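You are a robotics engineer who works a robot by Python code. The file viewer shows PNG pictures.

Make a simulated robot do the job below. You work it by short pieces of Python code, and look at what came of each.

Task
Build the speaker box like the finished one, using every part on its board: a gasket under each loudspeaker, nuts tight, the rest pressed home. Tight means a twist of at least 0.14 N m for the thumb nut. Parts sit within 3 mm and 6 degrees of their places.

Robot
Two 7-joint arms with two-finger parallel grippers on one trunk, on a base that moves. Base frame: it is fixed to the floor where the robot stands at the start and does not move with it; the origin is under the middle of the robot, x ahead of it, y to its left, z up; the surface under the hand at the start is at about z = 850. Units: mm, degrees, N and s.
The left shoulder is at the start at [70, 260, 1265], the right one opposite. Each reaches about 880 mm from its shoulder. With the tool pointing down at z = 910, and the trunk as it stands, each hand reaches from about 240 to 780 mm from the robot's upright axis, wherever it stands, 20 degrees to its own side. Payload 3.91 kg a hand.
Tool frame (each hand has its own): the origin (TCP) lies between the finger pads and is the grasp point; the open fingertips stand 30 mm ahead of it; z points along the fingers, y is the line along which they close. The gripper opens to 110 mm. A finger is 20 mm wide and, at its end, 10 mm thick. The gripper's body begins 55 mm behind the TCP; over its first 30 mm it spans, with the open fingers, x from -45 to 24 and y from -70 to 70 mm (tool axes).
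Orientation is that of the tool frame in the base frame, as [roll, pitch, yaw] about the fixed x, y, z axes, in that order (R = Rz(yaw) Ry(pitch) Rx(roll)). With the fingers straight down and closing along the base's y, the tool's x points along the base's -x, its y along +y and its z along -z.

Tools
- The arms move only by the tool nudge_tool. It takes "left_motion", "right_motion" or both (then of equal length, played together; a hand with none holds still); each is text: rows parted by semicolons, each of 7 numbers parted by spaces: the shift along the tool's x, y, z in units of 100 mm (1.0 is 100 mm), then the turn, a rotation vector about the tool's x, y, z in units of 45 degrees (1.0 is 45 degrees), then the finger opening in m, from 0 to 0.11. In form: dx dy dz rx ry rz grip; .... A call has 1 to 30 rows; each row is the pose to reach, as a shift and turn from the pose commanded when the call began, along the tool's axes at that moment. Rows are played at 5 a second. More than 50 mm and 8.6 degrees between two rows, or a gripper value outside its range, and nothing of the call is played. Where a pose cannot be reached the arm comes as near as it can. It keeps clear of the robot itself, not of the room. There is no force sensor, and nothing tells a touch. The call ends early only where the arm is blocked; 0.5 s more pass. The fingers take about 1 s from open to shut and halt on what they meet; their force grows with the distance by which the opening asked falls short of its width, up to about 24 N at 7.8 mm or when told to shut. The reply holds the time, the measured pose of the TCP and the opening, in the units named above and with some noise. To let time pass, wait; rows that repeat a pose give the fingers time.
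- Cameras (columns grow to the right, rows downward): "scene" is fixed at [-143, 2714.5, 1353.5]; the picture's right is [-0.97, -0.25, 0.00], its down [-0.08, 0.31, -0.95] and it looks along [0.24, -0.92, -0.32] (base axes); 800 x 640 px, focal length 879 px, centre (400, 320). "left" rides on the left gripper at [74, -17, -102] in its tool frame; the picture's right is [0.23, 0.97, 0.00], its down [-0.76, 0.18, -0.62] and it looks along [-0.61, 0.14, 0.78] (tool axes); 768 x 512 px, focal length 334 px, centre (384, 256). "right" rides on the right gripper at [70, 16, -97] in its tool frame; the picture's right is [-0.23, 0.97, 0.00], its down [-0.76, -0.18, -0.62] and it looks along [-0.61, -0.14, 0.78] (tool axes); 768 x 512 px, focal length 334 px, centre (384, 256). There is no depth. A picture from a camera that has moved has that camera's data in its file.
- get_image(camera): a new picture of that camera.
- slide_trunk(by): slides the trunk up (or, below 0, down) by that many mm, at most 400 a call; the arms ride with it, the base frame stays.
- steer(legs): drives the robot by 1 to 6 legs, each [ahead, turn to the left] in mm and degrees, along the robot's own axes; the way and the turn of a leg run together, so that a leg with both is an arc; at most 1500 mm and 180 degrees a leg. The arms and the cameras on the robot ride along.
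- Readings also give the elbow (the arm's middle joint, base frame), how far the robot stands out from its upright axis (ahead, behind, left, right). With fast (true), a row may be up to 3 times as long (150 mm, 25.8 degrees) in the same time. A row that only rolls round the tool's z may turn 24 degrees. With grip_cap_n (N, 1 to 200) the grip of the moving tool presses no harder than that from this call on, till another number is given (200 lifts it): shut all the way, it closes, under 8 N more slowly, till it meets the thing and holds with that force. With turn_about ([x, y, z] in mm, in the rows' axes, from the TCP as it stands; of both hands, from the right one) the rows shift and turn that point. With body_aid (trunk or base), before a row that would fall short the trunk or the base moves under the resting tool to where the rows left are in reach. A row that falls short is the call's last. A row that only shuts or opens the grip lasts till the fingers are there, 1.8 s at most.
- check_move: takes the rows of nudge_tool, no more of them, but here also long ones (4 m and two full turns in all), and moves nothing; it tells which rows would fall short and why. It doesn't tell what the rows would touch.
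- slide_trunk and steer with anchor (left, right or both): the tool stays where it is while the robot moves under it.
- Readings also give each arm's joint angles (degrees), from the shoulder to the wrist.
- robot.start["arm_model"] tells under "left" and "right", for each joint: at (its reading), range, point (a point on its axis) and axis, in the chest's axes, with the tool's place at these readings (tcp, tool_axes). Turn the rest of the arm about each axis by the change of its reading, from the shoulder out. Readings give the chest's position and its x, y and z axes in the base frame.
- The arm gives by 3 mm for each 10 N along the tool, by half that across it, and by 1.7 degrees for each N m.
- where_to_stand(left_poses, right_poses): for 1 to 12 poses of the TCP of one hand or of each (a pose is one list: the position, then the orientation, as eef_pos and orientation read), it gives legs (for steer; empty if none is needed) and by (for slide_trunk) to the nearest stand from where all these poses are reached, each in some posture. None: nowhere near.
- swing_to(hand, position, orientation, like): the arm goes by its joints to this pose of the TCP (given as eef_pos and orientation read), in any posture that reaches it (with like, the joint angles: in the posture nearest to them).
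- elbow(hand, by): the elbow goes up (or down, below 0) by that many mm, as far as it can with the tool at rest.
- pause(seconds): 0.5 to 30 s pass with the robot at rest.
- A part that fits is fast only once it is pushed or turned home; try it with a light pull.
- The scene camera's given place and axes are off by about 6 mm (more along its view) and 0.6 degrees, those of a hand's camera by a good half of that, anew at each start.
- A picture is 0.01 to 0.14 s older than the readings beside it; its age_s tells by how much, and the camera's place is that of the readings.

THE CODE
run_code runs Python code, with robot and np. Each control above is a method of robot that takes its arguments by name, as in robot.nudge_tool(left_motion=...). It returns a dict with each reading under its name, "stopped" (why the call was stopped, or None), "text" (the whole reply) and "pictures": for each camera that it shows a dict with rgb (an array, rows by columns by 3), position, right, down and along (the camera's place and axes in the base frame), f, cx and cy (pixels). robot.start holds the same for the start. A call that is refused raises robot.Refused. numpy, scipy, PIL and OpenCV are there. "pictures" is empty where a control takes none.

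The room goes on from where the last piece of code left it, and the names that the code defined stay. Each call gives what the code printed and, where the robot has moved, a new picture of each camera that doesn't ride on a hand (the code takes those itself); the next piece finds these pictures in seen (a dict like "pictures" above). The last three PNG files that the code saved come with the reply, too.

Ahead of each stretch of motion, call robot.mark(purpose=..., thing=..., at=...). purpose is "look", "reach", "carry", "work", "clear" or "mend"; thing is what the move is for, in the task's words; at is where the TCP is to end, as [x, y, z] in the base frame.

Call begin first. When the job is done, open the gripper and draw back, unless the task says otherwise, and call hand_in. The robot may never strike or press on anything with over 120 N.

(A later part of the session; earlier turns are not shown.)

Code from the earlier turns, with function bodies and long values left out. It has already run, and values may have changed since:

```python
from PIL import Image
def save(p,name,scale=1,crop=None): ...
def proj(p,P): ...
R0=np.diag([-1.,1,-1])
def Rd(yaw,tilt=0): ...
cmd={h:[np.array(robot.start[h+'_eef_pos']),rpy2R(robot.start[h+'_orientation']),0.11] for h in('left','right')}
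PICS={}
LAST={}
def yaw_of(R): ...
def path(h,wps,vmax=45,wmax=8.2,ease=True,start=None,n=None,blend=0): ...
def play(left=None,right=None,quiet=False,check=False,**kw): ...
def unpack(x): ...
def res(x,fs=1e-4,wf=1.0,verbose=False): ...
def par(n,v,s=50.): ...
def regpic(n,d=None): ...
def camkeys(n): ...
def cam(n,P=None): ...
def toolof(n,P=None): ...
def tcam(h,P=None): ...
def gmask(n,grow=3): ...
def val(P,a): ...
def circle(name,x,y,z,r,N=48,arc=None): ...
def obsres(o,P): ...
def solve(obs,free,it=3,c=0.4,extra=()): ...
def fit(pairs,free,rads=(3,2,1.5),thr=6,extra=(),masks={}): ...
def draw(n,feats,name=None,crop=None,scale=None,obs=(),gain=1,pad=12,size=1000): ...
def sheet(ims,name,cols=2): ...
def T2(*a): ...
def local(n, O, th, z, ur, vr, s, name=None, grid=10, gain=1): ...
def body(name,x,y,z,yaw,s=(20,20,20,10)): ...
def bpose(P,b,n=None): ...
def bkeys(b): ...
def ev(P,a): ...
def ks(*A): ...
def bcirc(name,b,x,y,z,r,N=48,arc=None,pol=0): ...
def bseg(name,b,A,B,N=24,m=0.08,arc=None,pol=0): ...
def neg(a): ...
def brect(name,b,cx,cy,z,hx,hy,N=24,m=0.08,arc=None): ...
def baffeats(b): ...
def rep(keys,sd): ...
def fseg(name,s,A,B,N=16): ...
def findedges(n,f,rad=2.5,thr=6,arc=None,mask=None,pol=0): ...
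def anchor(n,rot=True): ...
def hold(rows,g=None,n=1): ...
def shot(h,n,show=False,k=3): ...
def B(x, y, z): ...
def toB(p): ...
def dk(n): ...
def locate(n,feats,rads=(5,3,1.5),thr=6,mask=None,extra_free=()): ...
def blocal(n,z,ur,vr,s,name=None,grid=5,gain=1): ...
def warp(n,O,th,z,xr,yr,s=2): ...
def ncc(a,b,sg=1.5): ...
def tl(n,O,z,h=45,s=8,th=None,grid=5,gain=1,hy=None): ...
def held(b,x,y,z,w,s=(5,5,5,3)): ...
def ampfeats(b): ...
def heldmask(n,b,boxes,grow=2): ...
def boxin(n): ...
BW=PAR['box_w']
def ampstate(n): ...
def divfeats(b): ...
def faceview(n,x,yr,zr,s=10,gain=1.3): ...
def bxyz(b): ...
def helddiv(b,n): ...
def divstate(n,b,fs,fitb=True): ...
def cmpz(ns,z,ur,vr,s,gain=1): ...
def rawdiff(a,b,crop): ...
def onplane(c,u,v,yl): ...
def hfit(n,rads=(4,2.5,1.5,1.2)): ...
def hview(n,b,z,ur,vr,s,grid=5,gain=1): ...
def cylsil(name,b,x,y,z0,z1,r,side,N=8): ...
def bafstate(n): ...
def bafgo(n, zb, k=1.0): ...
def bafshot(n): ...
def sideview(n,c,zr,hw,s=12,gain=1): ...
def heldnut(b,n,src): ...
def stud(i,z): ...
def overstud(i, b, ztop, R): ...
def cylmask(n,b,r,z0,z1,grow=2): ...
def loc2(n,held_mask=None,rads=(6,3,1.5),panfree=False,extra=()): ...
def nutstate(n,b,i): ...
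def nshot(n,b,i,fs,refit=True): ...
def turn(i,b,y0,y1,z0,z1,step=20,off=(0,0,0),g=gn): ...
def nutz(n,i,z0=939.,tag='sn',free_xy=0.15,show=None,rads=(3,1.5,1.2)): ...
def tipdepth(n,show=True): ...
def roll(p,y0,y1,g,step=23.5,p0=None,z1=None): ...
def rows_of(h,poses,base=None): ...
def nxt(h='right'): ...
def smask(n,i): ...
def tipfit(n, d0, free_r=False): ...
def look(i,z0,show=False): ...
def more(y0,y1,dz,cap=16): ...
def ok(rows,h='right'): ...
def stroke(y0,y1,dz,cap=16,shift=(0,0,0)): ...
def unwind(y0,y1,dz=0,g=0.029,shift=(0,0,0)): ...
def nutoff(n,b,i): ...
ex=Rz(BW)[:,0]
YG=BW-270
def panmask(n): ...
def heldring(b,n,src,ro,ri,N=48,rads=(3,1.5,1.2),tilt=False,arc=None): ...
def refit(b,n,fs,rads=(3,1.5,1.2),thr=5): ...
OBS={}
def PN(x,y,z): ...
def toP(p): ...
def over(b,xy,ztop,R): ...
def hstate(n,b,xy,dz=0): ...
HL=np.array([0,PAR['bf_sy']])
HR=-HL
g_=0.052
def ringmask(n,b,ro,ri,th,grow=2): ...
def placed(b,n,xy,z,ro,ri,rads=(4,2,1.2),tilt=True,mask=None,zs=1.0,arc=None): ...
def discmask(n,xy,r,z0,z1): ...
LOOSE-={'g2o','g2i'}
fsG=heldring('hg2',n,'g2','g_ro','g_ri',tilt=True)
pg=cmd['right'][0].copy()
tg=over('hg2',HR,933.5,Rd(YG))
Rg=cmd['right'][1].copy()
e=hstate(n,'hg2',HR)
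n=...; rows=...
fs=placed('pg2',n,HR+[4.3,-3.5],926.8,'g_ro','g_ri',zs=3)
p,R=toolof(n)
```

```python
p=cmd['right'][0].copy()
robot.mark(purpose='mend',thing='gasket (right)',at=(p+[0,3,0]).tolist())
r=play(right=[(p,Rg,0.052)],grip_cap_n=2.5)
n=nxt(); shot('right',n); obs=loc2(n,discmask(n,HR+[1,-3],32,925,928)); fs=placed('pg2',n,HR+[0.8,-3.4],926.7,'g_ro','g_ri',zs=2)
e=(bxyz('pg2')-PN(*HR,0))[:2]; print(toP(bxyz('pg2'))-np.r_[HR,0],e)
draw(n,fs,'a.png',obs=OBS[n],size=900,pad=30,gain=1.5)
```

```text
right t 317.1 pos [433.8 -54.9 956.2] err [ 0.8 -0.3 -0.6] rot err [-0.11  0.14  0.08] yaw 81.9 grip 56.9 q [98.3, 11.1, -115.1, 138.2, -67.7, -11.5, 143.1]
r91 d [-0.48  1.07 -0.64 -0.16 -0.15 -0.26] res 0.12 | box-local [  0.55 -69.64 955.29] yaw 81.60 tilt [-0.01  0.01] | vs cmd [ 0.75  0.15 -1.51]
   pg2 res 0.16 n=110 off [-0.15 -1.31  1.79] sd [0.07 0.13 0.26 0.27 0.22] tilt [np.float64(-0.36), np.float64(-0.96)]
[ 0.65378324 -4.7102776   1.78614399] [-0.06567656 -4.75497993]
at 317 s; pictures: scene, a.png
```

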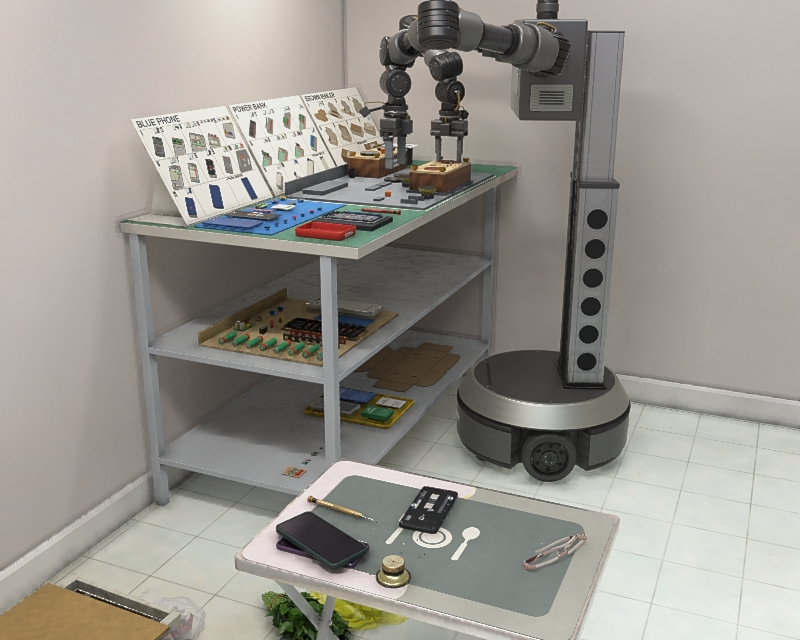

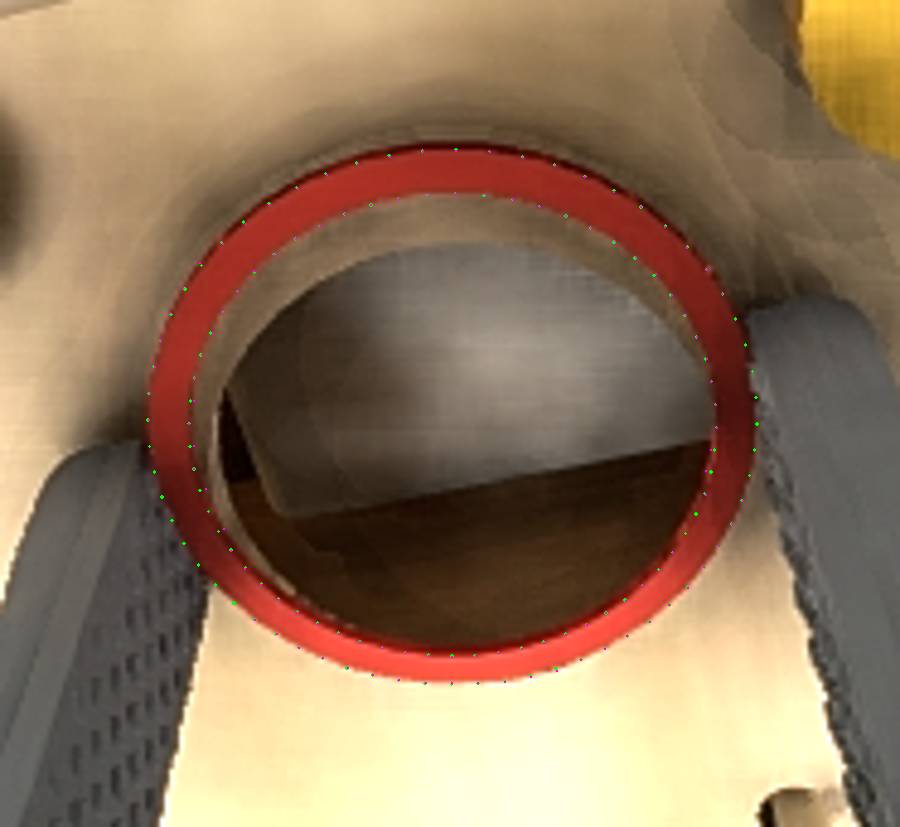

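```python
p=cmd['right'][0].copy(); d=np.r_[-e*0.92,0.3]
r=play(right=[(p+d*0.5,Rg,0.052),(p+d,Rg,0.052)])
n=nxt(); shot('right',n); obs=loc2(n,discmask(n,HR,32,925,928)); fs=placed('pg2',n,HR,926.9,'g_ro','g_ri',zs=2)
e=(bxyz('pg2')-PN(*HR,0))[:2]; print(e)
draw(n,fs,'a.png',obs=OBS[n],size=900,pad=30,gain=1.5)
```

```text
right t 317.9 pos [433.3 -51.1 957.4] err [ 0.2 -0.9  0.3] rot err [-0.11  0.14  0.08] yaw 81.9 grip 57.2 q [98.3, 10.4, -114.8, 137.8, -67.7, -11.1, 143.4]
r92 d [-0.58  1.12 -1.31 -0.04 -0.24 -0.19] res 0.15 | box-local [ -0.56 -65.44 955.59] yaw 81.66 tilt [0.04 0.08] | vs cmd [ 0.21  0.09 -1.51]
   pg2 res 0.13 n=113 off [-0.46 -0.52  2.16] sd [0.06 0.11 0.23 0.25 0.2 ] tilt [np.float64(-0.47), np.float64(-0.95)]
[-0.53144362 -0.44426171]
at 318 s; pictures: scene, a.png
```

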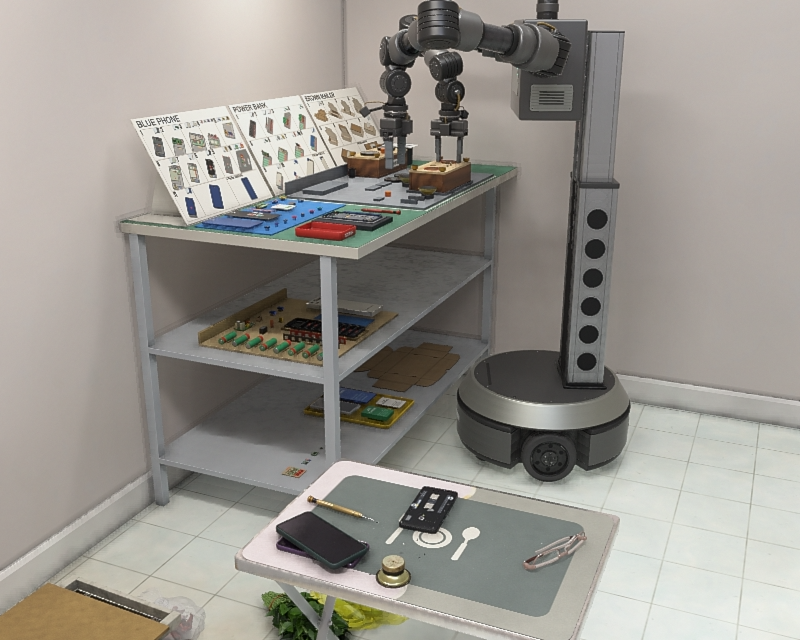

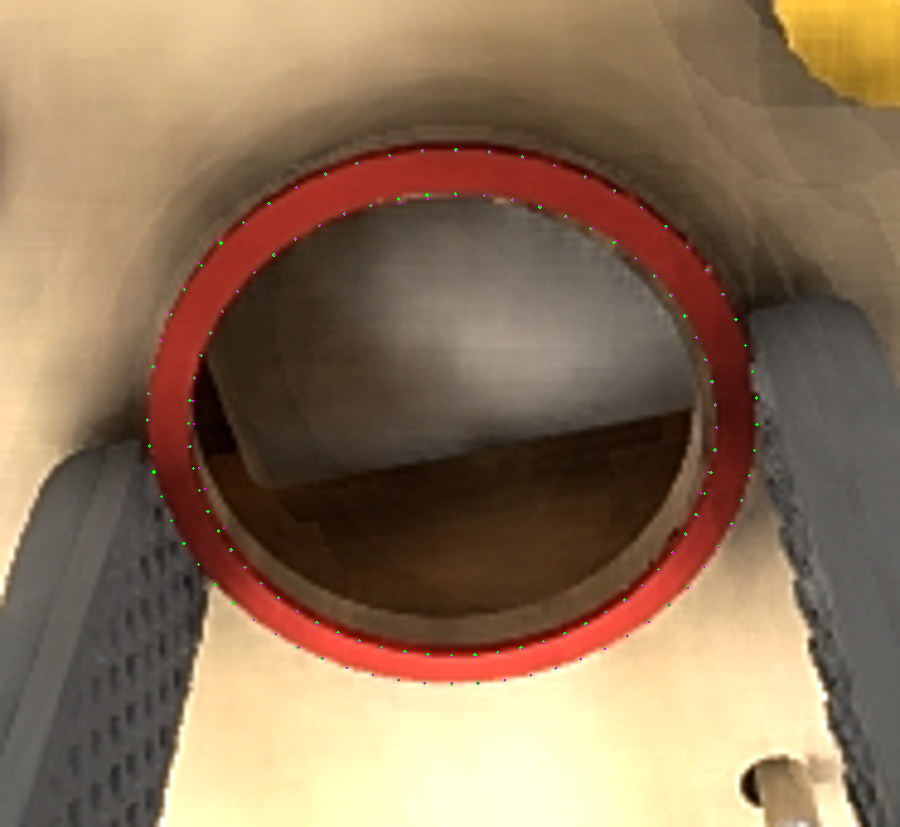

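```python
p=cmd['right'][0]+np.r_[-0.7*e,-0.4]
r=play(right=[(p,Rg,0.052),(p,Rg,0.052),(p,Rg,0.0595)])
n=nxt(); shot('right',n); obs=loc2(n,discmask(n,HR,32,925,928)); fs=placed('pg2',n,HR,926.7,'g_ro','g_ri',zs=2)
draw(n,fs,'a.png',obs=OBS[n],size=900,pad=30,gain=1.5)
```

```text
right t 319.4 pos [434.4 -49.7 955.9] err [ 0.9  0.2 -0.8] rot err [-0.2   0.25 -0.02] yaw 81.8 grip 61.7 q [98.3, 10.4, -114.8, 137.5, -67.7, -11.1, 143.2]
r93 d [-0.71  0.77 -1.05 -0.01 -0.26 -0.18] res 0.17 | box-local [ -0.17 -64.72 955.21] yaw 81.65 tilt [0.01 0.06] | vs cmd [ 0.33  0.44 -1.49]
   pg2 res 0.13 n=125 off [-0.53 -0.21  0.53] sd [0.06 0.09 0.21 0.23 0.19] tilt [np.float64(-0.31), np.float64(-0.18)]
at 319 s; pictures: scene, a.png
```

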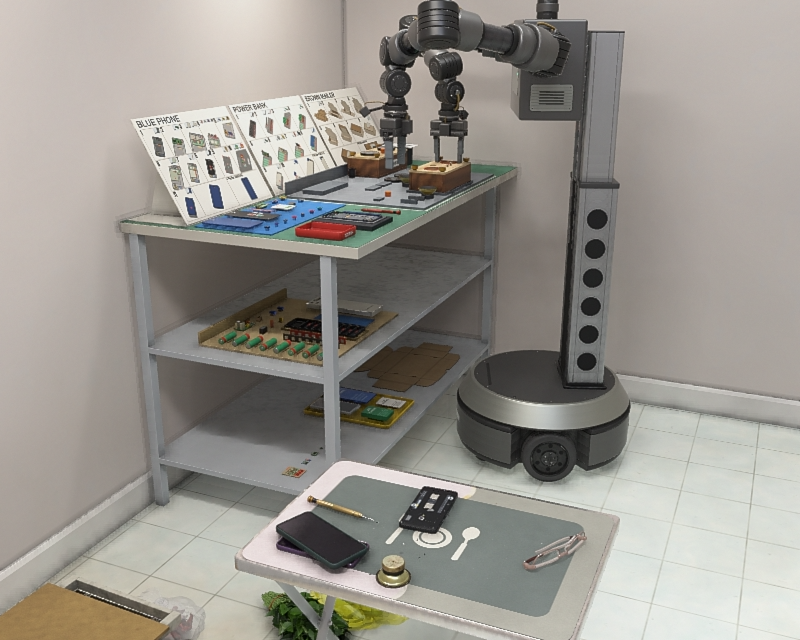

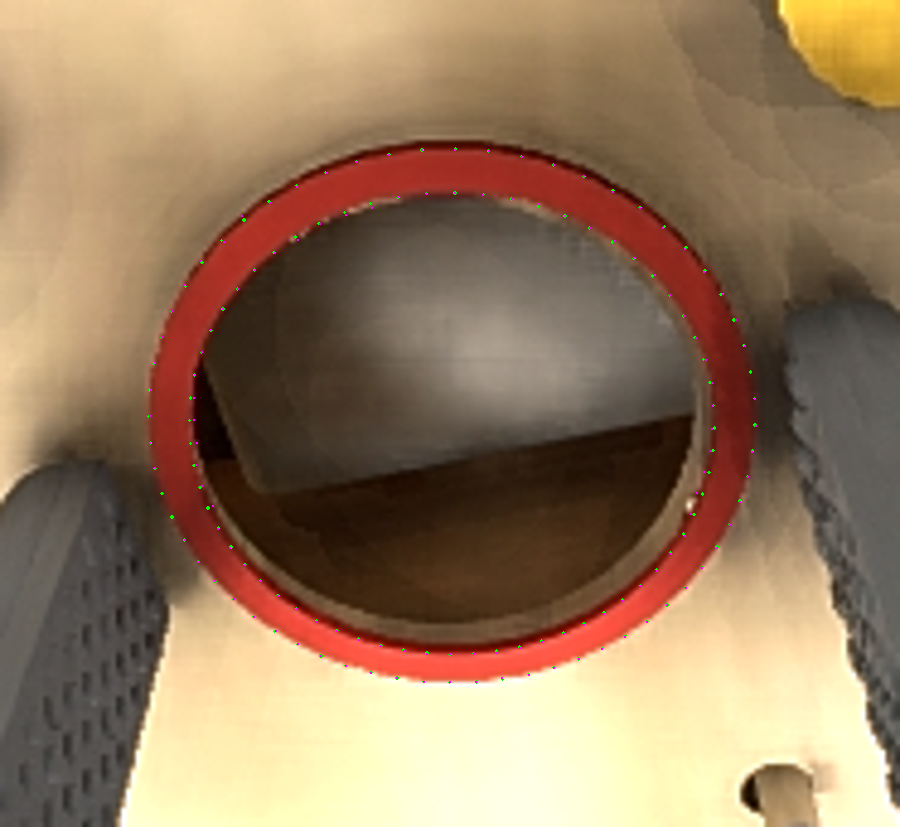

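```python
n2=nxt(); shot('right',n2,k=5); print(np.abs(PICS[n2]['rgb'].astype(float)-PICS[n]['rgb']).mean())
def cropc(n,c,hw=70,hh=62,s=7,gain=1.5):
    uv=proj(cam(n),np.array([c]))[0]; x0=int(uv[0]-hw); y0=int(uv[1]-hh)
    return Image.fromarray(np.clip(PICS[n]['rgb']*gain,0,255).astype(np.uint8)).crop((x0,y0,x0+2*hw,y0+2*hh)).resize((2*hw*s,2*hh*s),Image.BICUBIC)
sheet([cropc('r84',PN(*HL,926)),cropc(n2 if False else n,PN(*HR,926)),cropc('r90',PN(*HR,926)),cropc('r92',PN(*HR,926))],'a.png',2)
print(LAST['right_grip_width'],robot.get_image(camera='right').get('right_grip_width'))
```

```text
2.4632941351996527
61.7 None
at 319 s; pictures: a.png
```

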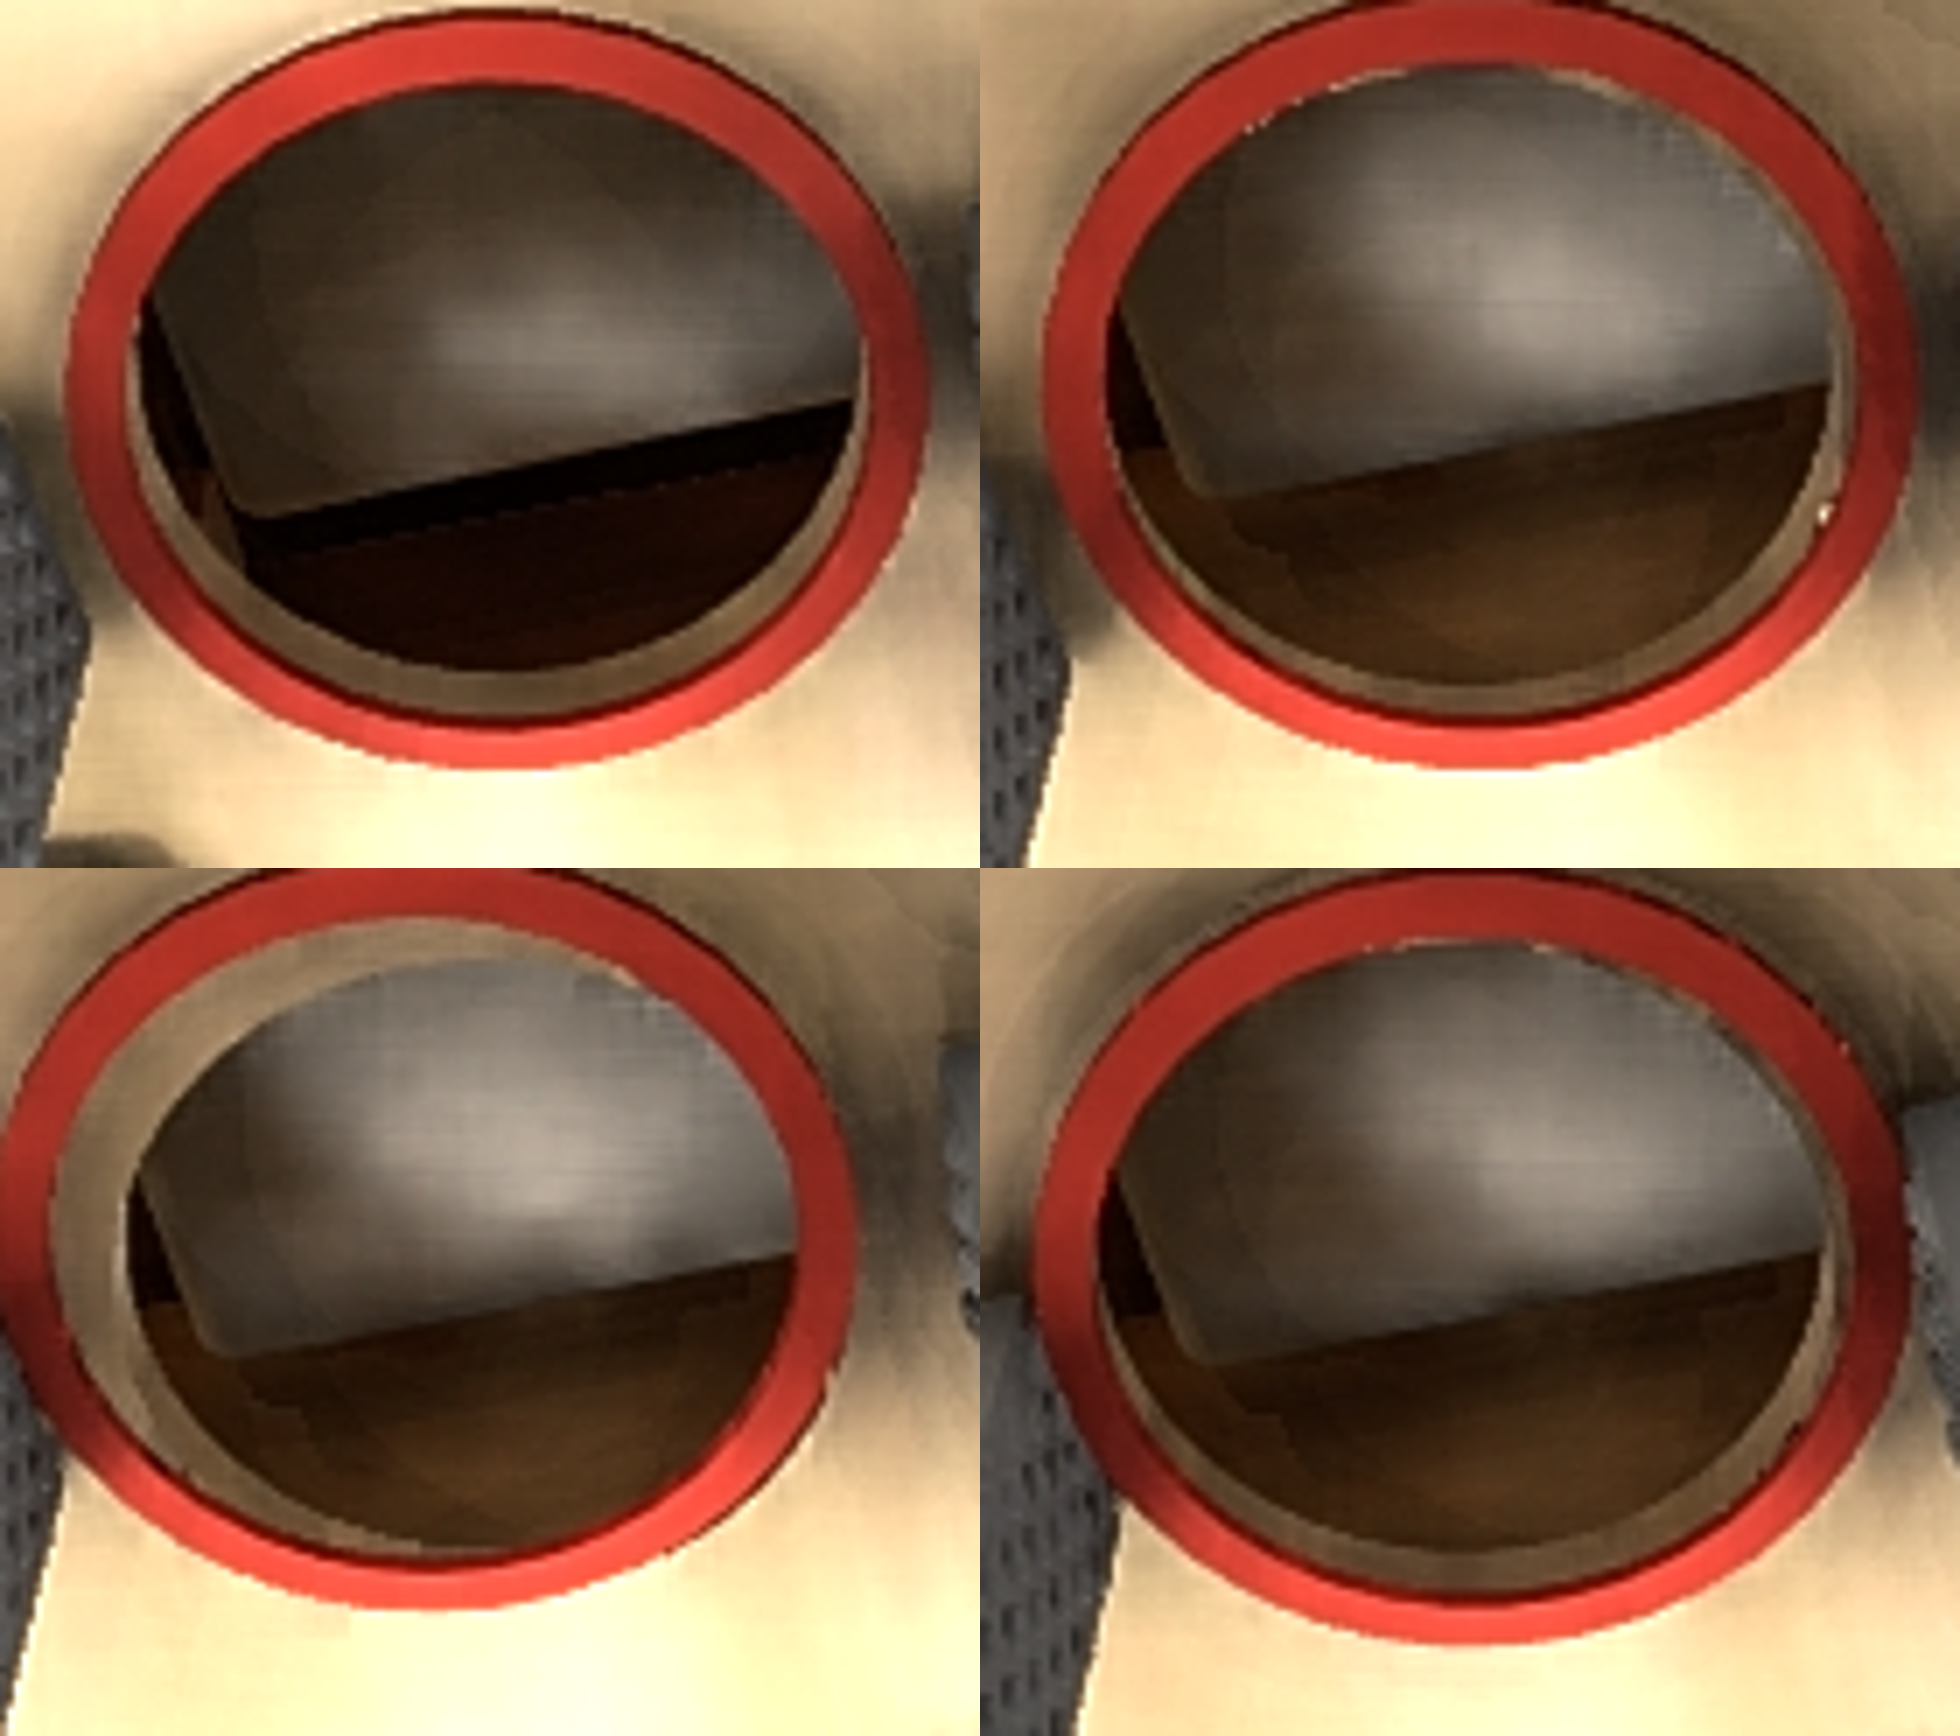

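```python
n=n2; obs=loc2(n,discmask(n,HR,32,925,928)); fs=placed('pg2',n,HR,926.7,'g_ro','g_ri',zs=2)
ims=[]
for n_,H in(('r84',HL),('r90',HR+[3.7,-3.4]),('r92',HR),('r93',HR),(n,HR)):
    a=cropc(n_,PN(H[0],H[1]-27,926.5),22,14,9,1.7); b=cropc(n_,PN(H[0],H[1]+25,926),22,14,9,1.7)
    im=Image.new('RGB',(a.width,2*a.height)); im.paste(a,(0,0)); im.paste(b,(0,a.height)); ims.append(im)
sheet(ims,'a.png',5)
draw(n,fs,'b.png',obs=OBS[n],size=900,pad=30,gain=1.5)
```

```text
r94 d [-0.7   0.77 -1.05 -0.01 -0.26 -0.18] res 0.17 | box-local [ -0.17 -64.72 955.21] yaw 81.65 tilt [0.01 0.06] | vs cmd [ 0.33  0.44 -1.49]
   pg2 res 0.12 n=125 off [-0.52 -0.21  0.53] sd [0.06 0.09 0.21 0.23 0.19] tilt [np.float64(-0.31), np.float64(-0.17)]
at 319 s; pictures: a.png, b.png
```

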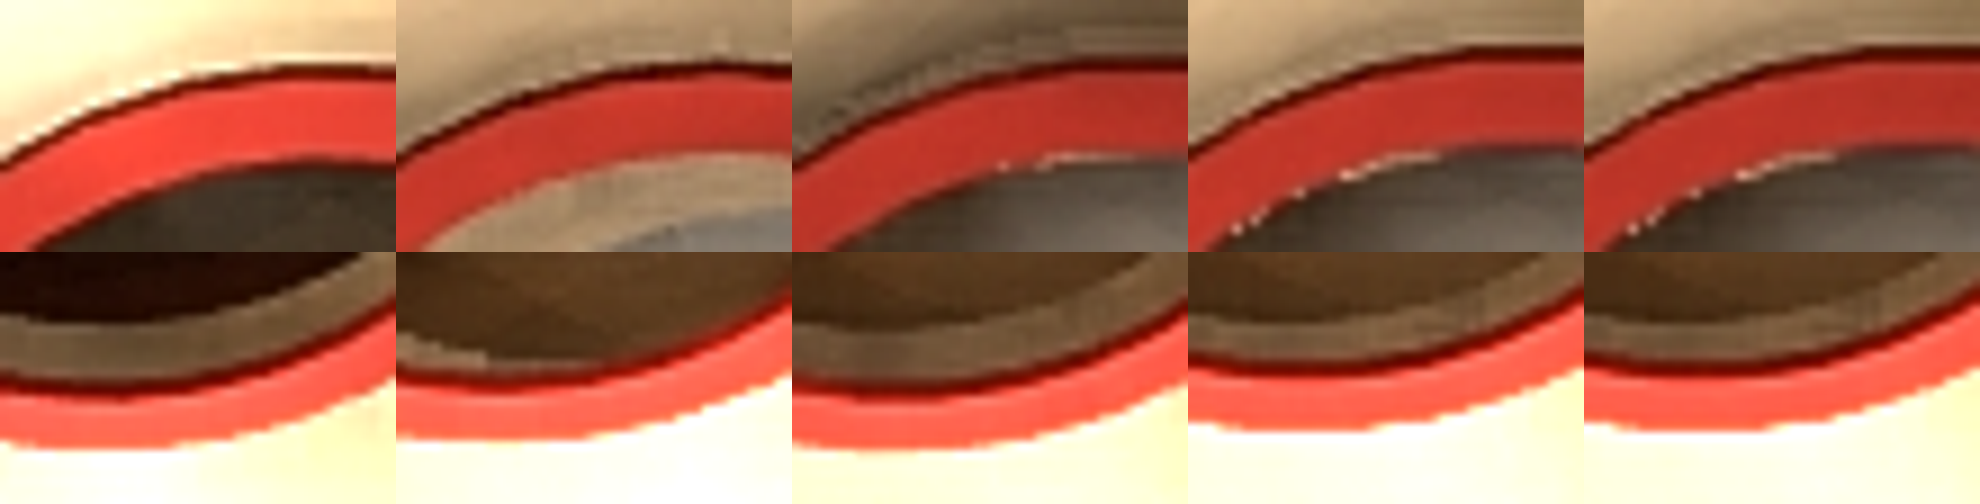

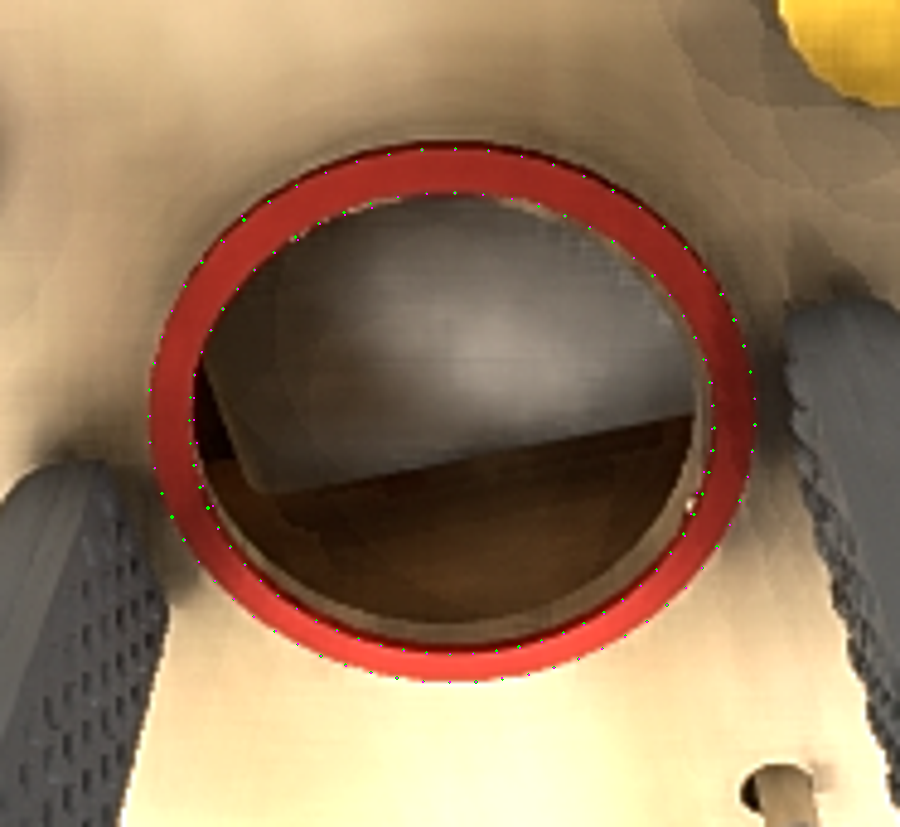

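```python
anchor(n); p=cmd['right'][0].copy()
robot.mark(purpose='clear',thing='gasket (right)',at=(p+[4,0,24]).tolist())
r=play(right=[(p+[0,0,3],Rd(YG),0.066),(p+[0,0,14],Rd(YG),0.070),(p+[4,0,24],Rd(YG),0.070)])
n=nxt(); shot('right',n,show=True,k=5); obs=loc2(n,discmask(n,HR,32,925,928)); fs=placed('pg2',n,HR,926.7,'g_ro','g_ri',zs=2)
draw(n,fs,'a.png',obs=OBS[n],size=900,pad=12,gain=1.5)
```

```text
anchor right [ 0.33  0.44 -1.49] [-0.18 -0.05 -0.17]
right t 320.4 pos [437.2 -50.6 981.4] err [-0.6 -1.1  2.2] rot err [ 0.23  0.17 -0.25] yaw 81.3 grip 69.6 q [101.8, 11.4, -112.4, 138.9, -67.7, -6.8, 144.4]
r95 d [-1.04  0.5  -0.55 -0.11 -0.19 -0.15] res 0.11 | box-local [  2.27 -64.51 980.52] yaw 81.20 tilt [-0.02  0.06] | vs cmd [-1.56 -0.15  1.31]
   pg2 res 0.19 n=128 off [-1.27 -0.73  1.07] sd [0.05 0.08 0.21 0.28 0.27] tilt [np.float64(1.0), np.float64(-0.73)]
at 320 s; pictures: scene, r95.png, a.png
```

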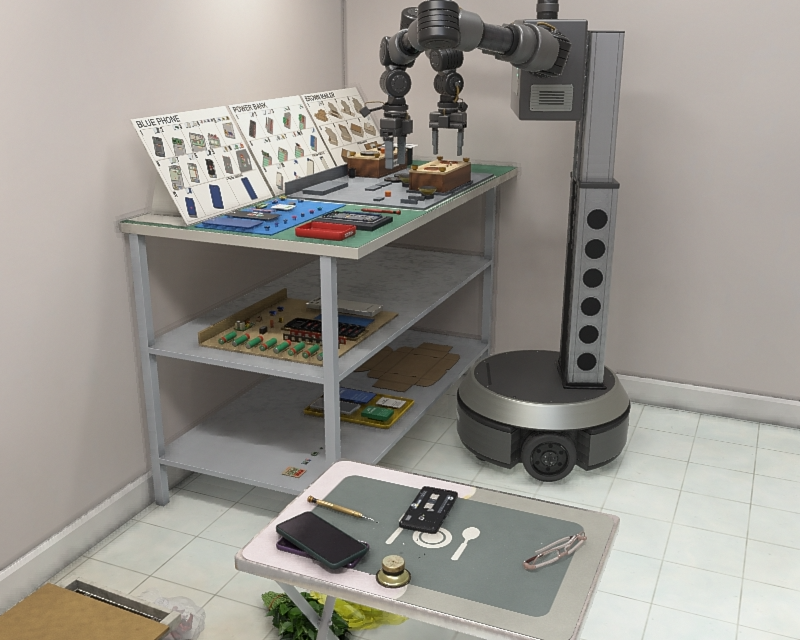

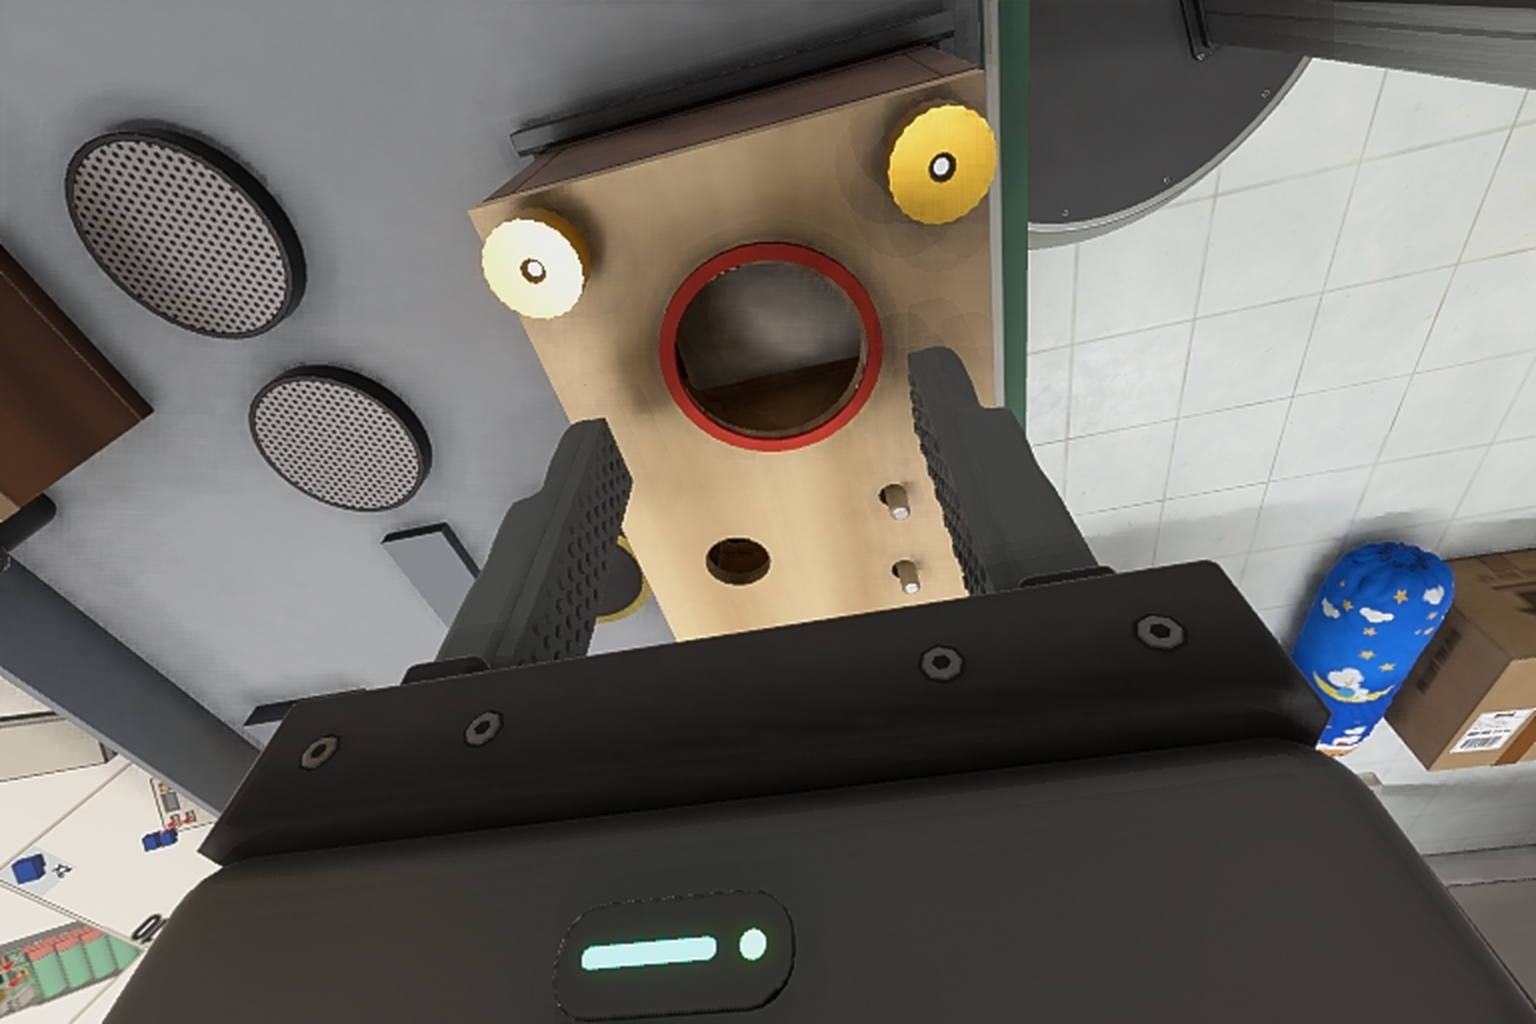

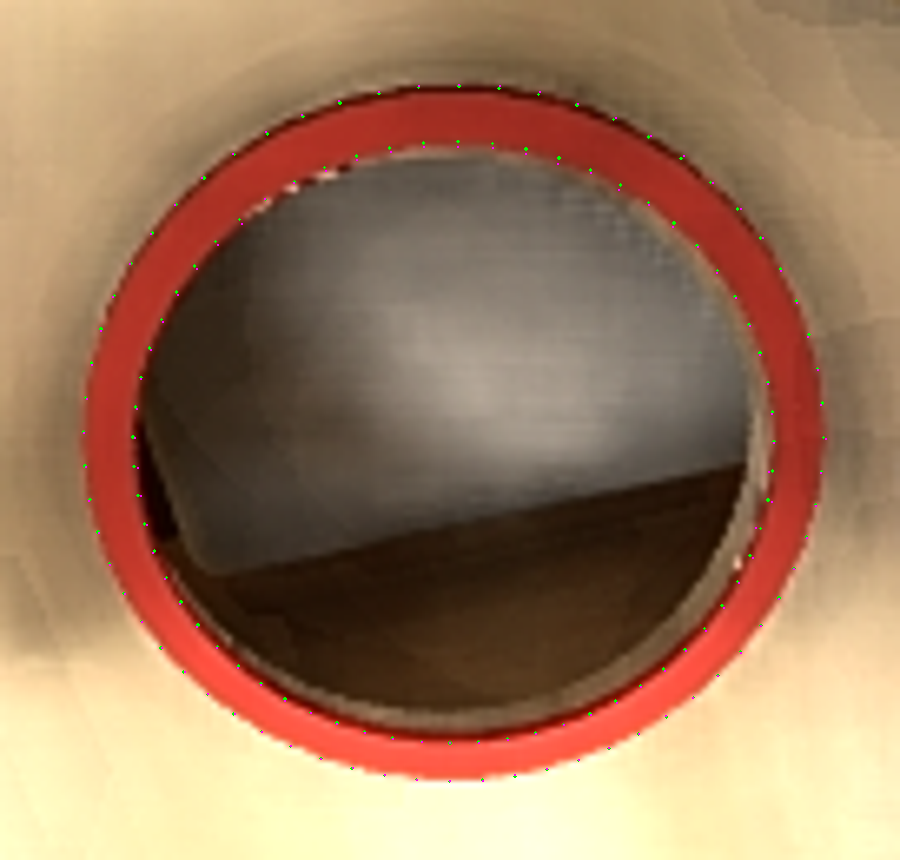

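```python
anchor(n); p0=cmd['right'][0].copy(); YS=BW-180
gS=bxyz('s2')+[0,0,28.3]
rows=path('right',[(p0+(gS-p0)*[0.5,0.5,0]+[0,0,0],Rd(YG+36),0.070),(gS+[0,0,56]+ex*1,Rd(YS-16),0.070),(gS+[0,0,22],Rd(YS),0.070),(gS,Rd(YS),0.070)],vmax=22,blend=0.7)
for p,R,g in rows: print(np.round(toB(p),0),round(yaw_of(R)),end='; ')
ok(rows)
robot.mark(purpose='reach',thing='loudspeaker (right)',at=gS.tolist())
r=play(right=rows,grip_cap_n=200)
n=nxt(); shot('right',n,show=True); obs=loc2(n); p,R=toolof(n); v=(R@R0).T@(bxyz('s2')-p); print('s2 in hand',v)
```

```text
anchor right [-1.56 -0.15  1.31] [ 0.06  0.02 -0.35]
[  8. -60. 981.] 85; [ 18. -50. 981.] 93; [ 29. -40. 981.] 101; [ 40. -30. 981.] 109; [ 50. -21. 980.] 117; [ 61. -11. 979.] 124; [ 71.  -2. 977.] 132; [ 82.   8. 976.] 140; [ 92.  17. 974.] 148; [100.  24. 969.] 156; [102.  26. 955.] 164; [102.  26. 937.] 172; [101.  26. 924.] 172; [101.  26. 916.] 172; right t 323.6 pos [549.5  23.6 916.6] err [ 1.8 -1.7  0.4] rot err [-0.18  0.13  0.05] yaw 171.6 grip 69.6 q [96.7, 6.0, -120.5, 104.4, -59.7, -0.5, 26.7]
r96 d [-0.23  0.25 -0.22 -0.05 -0.05  0.15] res 0.11 | box-local [103.8   25.34 915.8 ] yaw 171.79 tilt [-0.08 -0.19] | vs cmd [ 2.18 -1.02 -0.42]
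s2 in hand [  2.27459008  -0.79676345 -27.87881091]
at 324 s; pictures: scene, r96.png
```

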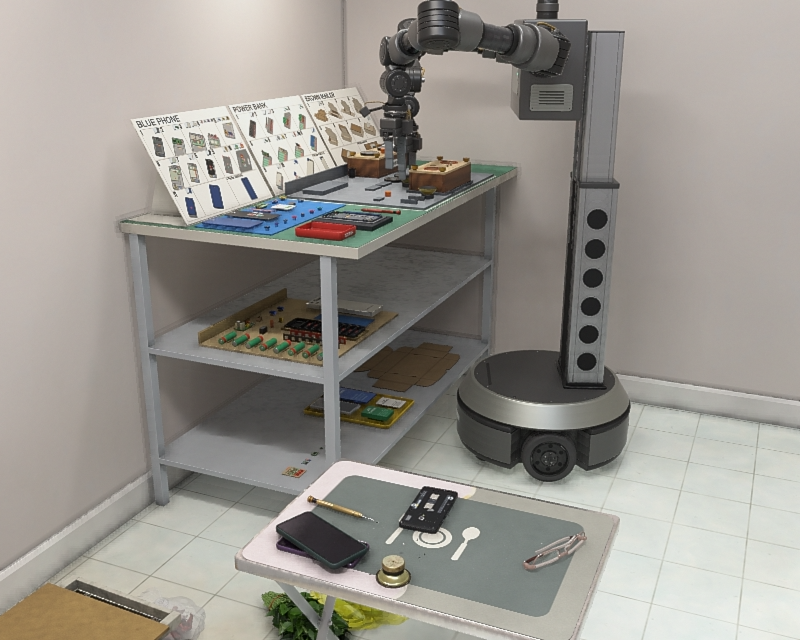

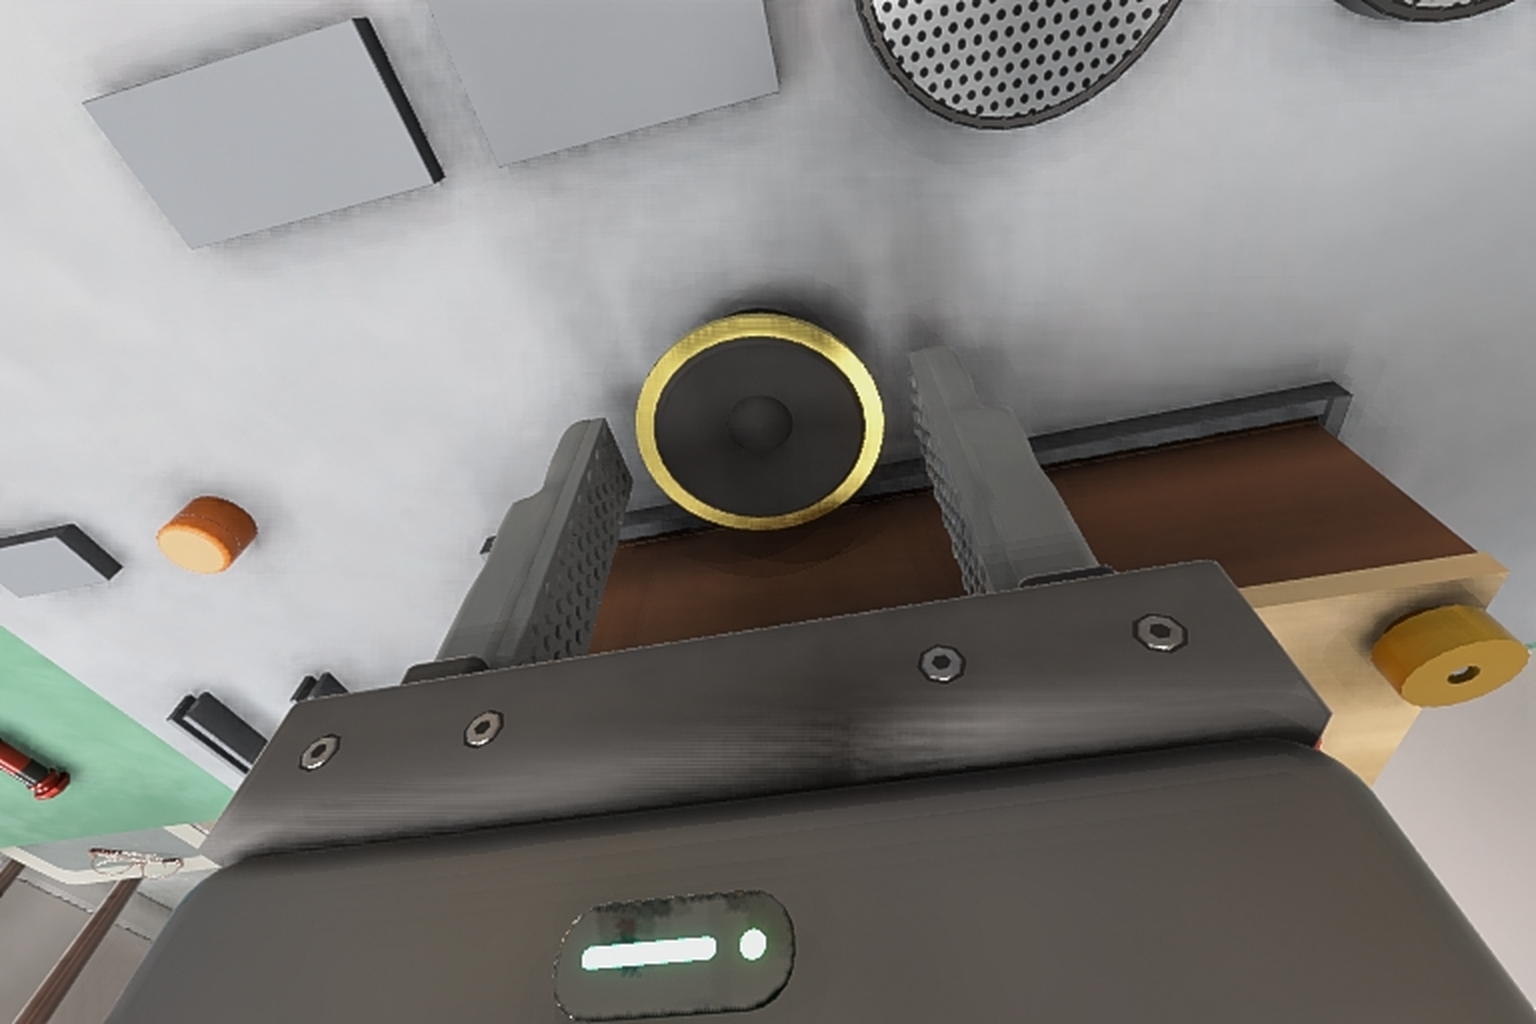

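```python
anchor(n); pg=bxyz('s2')+[0,0,27.5]; gs=0.046
r=play(right=[(pg,Rd(YS),0.066),(pg,Rd(YS),0.063),(pg,Rd(YS),gs)],grip_cap_n=200)
LOOSE-={'s2o','s2i'}
n=nxt(); shot('right',n); obs=loc2(n); fsS=heldring('hs2',n,'s2','s_ro','s_ri',tilt=True)
a=draw(n,fsS,obs=OBS[n],size=900,pad=25)
b=Image.fromarray(np.clip(PICS['r15']['rgb']*2.2,0,255).astype(np.uint8)).crop((0,150,115,255)).resize((920,840),Image.BICUBIC)
sheet([a,b],'a.png')
```

```text
anchor right [ 2.18 -1.02 -0.42] [-0.19  0.08  0.24]
right t 325.1 pos [546.5  26.  916. ] err [-1.2  0.7  0.6] rot err [0.23 0.17 0.15] yaw 171.7 grip 56.9 q [96.5, 6.1, -120.3, 104.8, -59.4, -0.8, 27.0]
r97 d [ 0.42  0.25 -0.02 -0.16  0.08  0.05] res 0.20 | box-local [101.24  26.57 916.06] yaw 171.74 tilt [-0.31  0.14] | vs cmd [-0.17  0.57  0.64]
prior [ -0.41   0.58 -28.14]
   res 0.08 n=80 hs2_x -0.50(0.10), hs2_y -0.09(0.04), hs2_z -27.65(0.20), hs2_rx 0.24(0.20), hs2_ry 0.29(0.22)
at 325 s; pictures: scene, a.png
```

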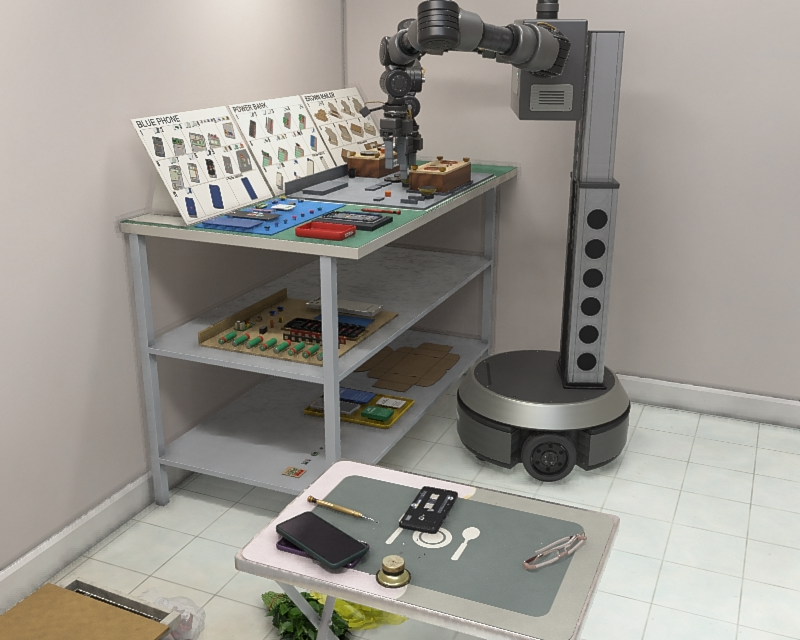

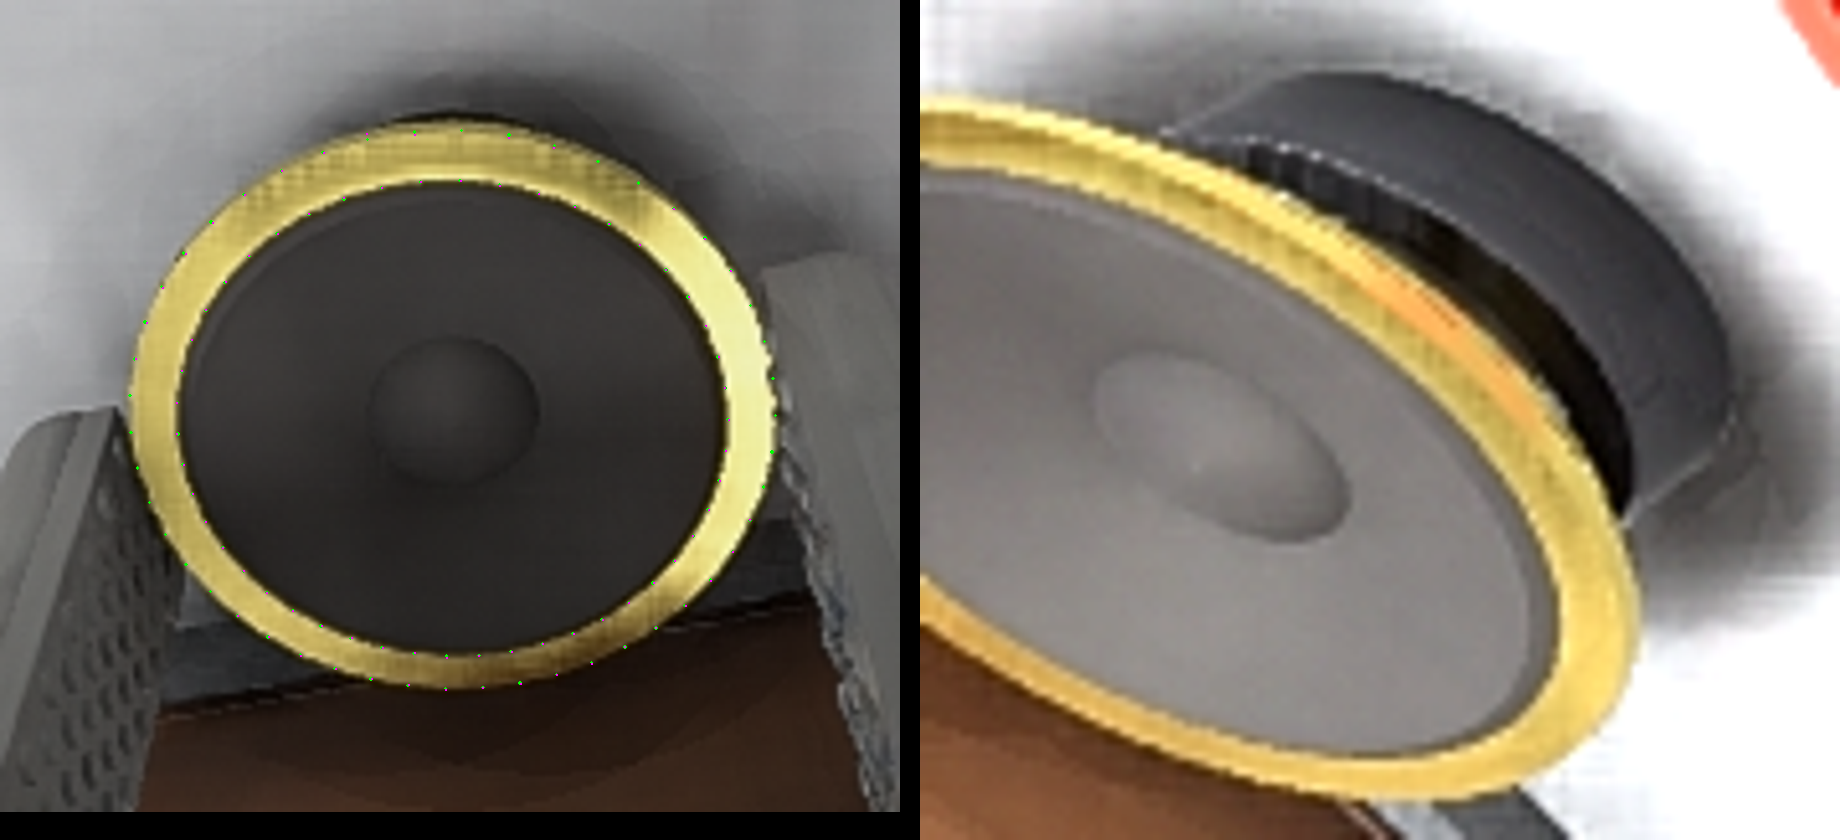

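```python
anchor(n); pg=cmd['right'][0].copy()
tg=over('hs2',HR+[-0.3,-0.3],953,Rd(YS))
rows=path('right',[(pg+[0,0,70]+ex*2,Rd(YS),gs),(pg+(tg-pg)*[0.15,0.15,0]+[0,0,90],Rd(YS),gs),(tg+[5,5,24],Rd(YS),gs),(tg,Rd(YS),gs)],vmax=20,blend=0.6)
for p,R,g in rows: print(np.round(toB(p),0),end='; ')
ok(rows)
robot.mark(purpose='carry',thing='loudspeaker (right)',at=(tg-[0,0,24]).tolist())
r=play(right=rows)
def spmask(n,b): return cylmask(n,b,29.5,-3,0)|cylmask(n,b,25,-30,0)
n=nxt(); shot('right',n,show=True); obs=loc2(n,spmask(n,'hs2')|discmask(n,HR,32,925,928)|discmask(n,HL,32,925,928)); refit('hs2',n,fsS); e=hstate(n,'hs2',HR,-6)
```

```text
anchor right [-0.17  0.57  0.64] [0.14 0.31 0.19]
[102.  27. 925.]; [102.  27. 944.]; [103.  27. 963.]; [102.  26. 981.]; [ 95.  20. 996.]; [  83.   10. 1005.]; [  69.   -3. 1006.]; [  55.  -15. 1006.]; [  41.  -28. 1005.]; [  27.  -41. 1005.]; [  14.  -53. 1005.]; [  3. -63. 998.]; [  0. -67. 987.]; [ -1. -68. 981.]; right t 328.3 pos [431.  -51.7 979.6] err [-1.7  1.3 -1. ] rot err [ 0.05 -0.31  0.05] yaw 171.6 grip 56.9 q [104.1, 9.3, -115.3, 140.5, -64.7, -8.2, 56.6]
r98 d [-2.78  0.13  0.06  0.07 -0.23 -0.24] res 0.22 | box-local [ -4.52 -67.89 979.92] yaw 171.43 tilt [0.52 0.09] | vs cmd [-3.64  0.97 -0.72]
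   res 0.12 n=83 hs2_x -0.65(0.11), hs2_y -0.06(0.05), hs2_z -27.43(0.21), hs2_rx 0.30(0.21), hs2_ry 0.64(0.22)
   hs2 off [-3.53  0.14] top above panel 27.36 tilt [-1.11  0.31]
at 328 s; pictures: scene, r98.png
```

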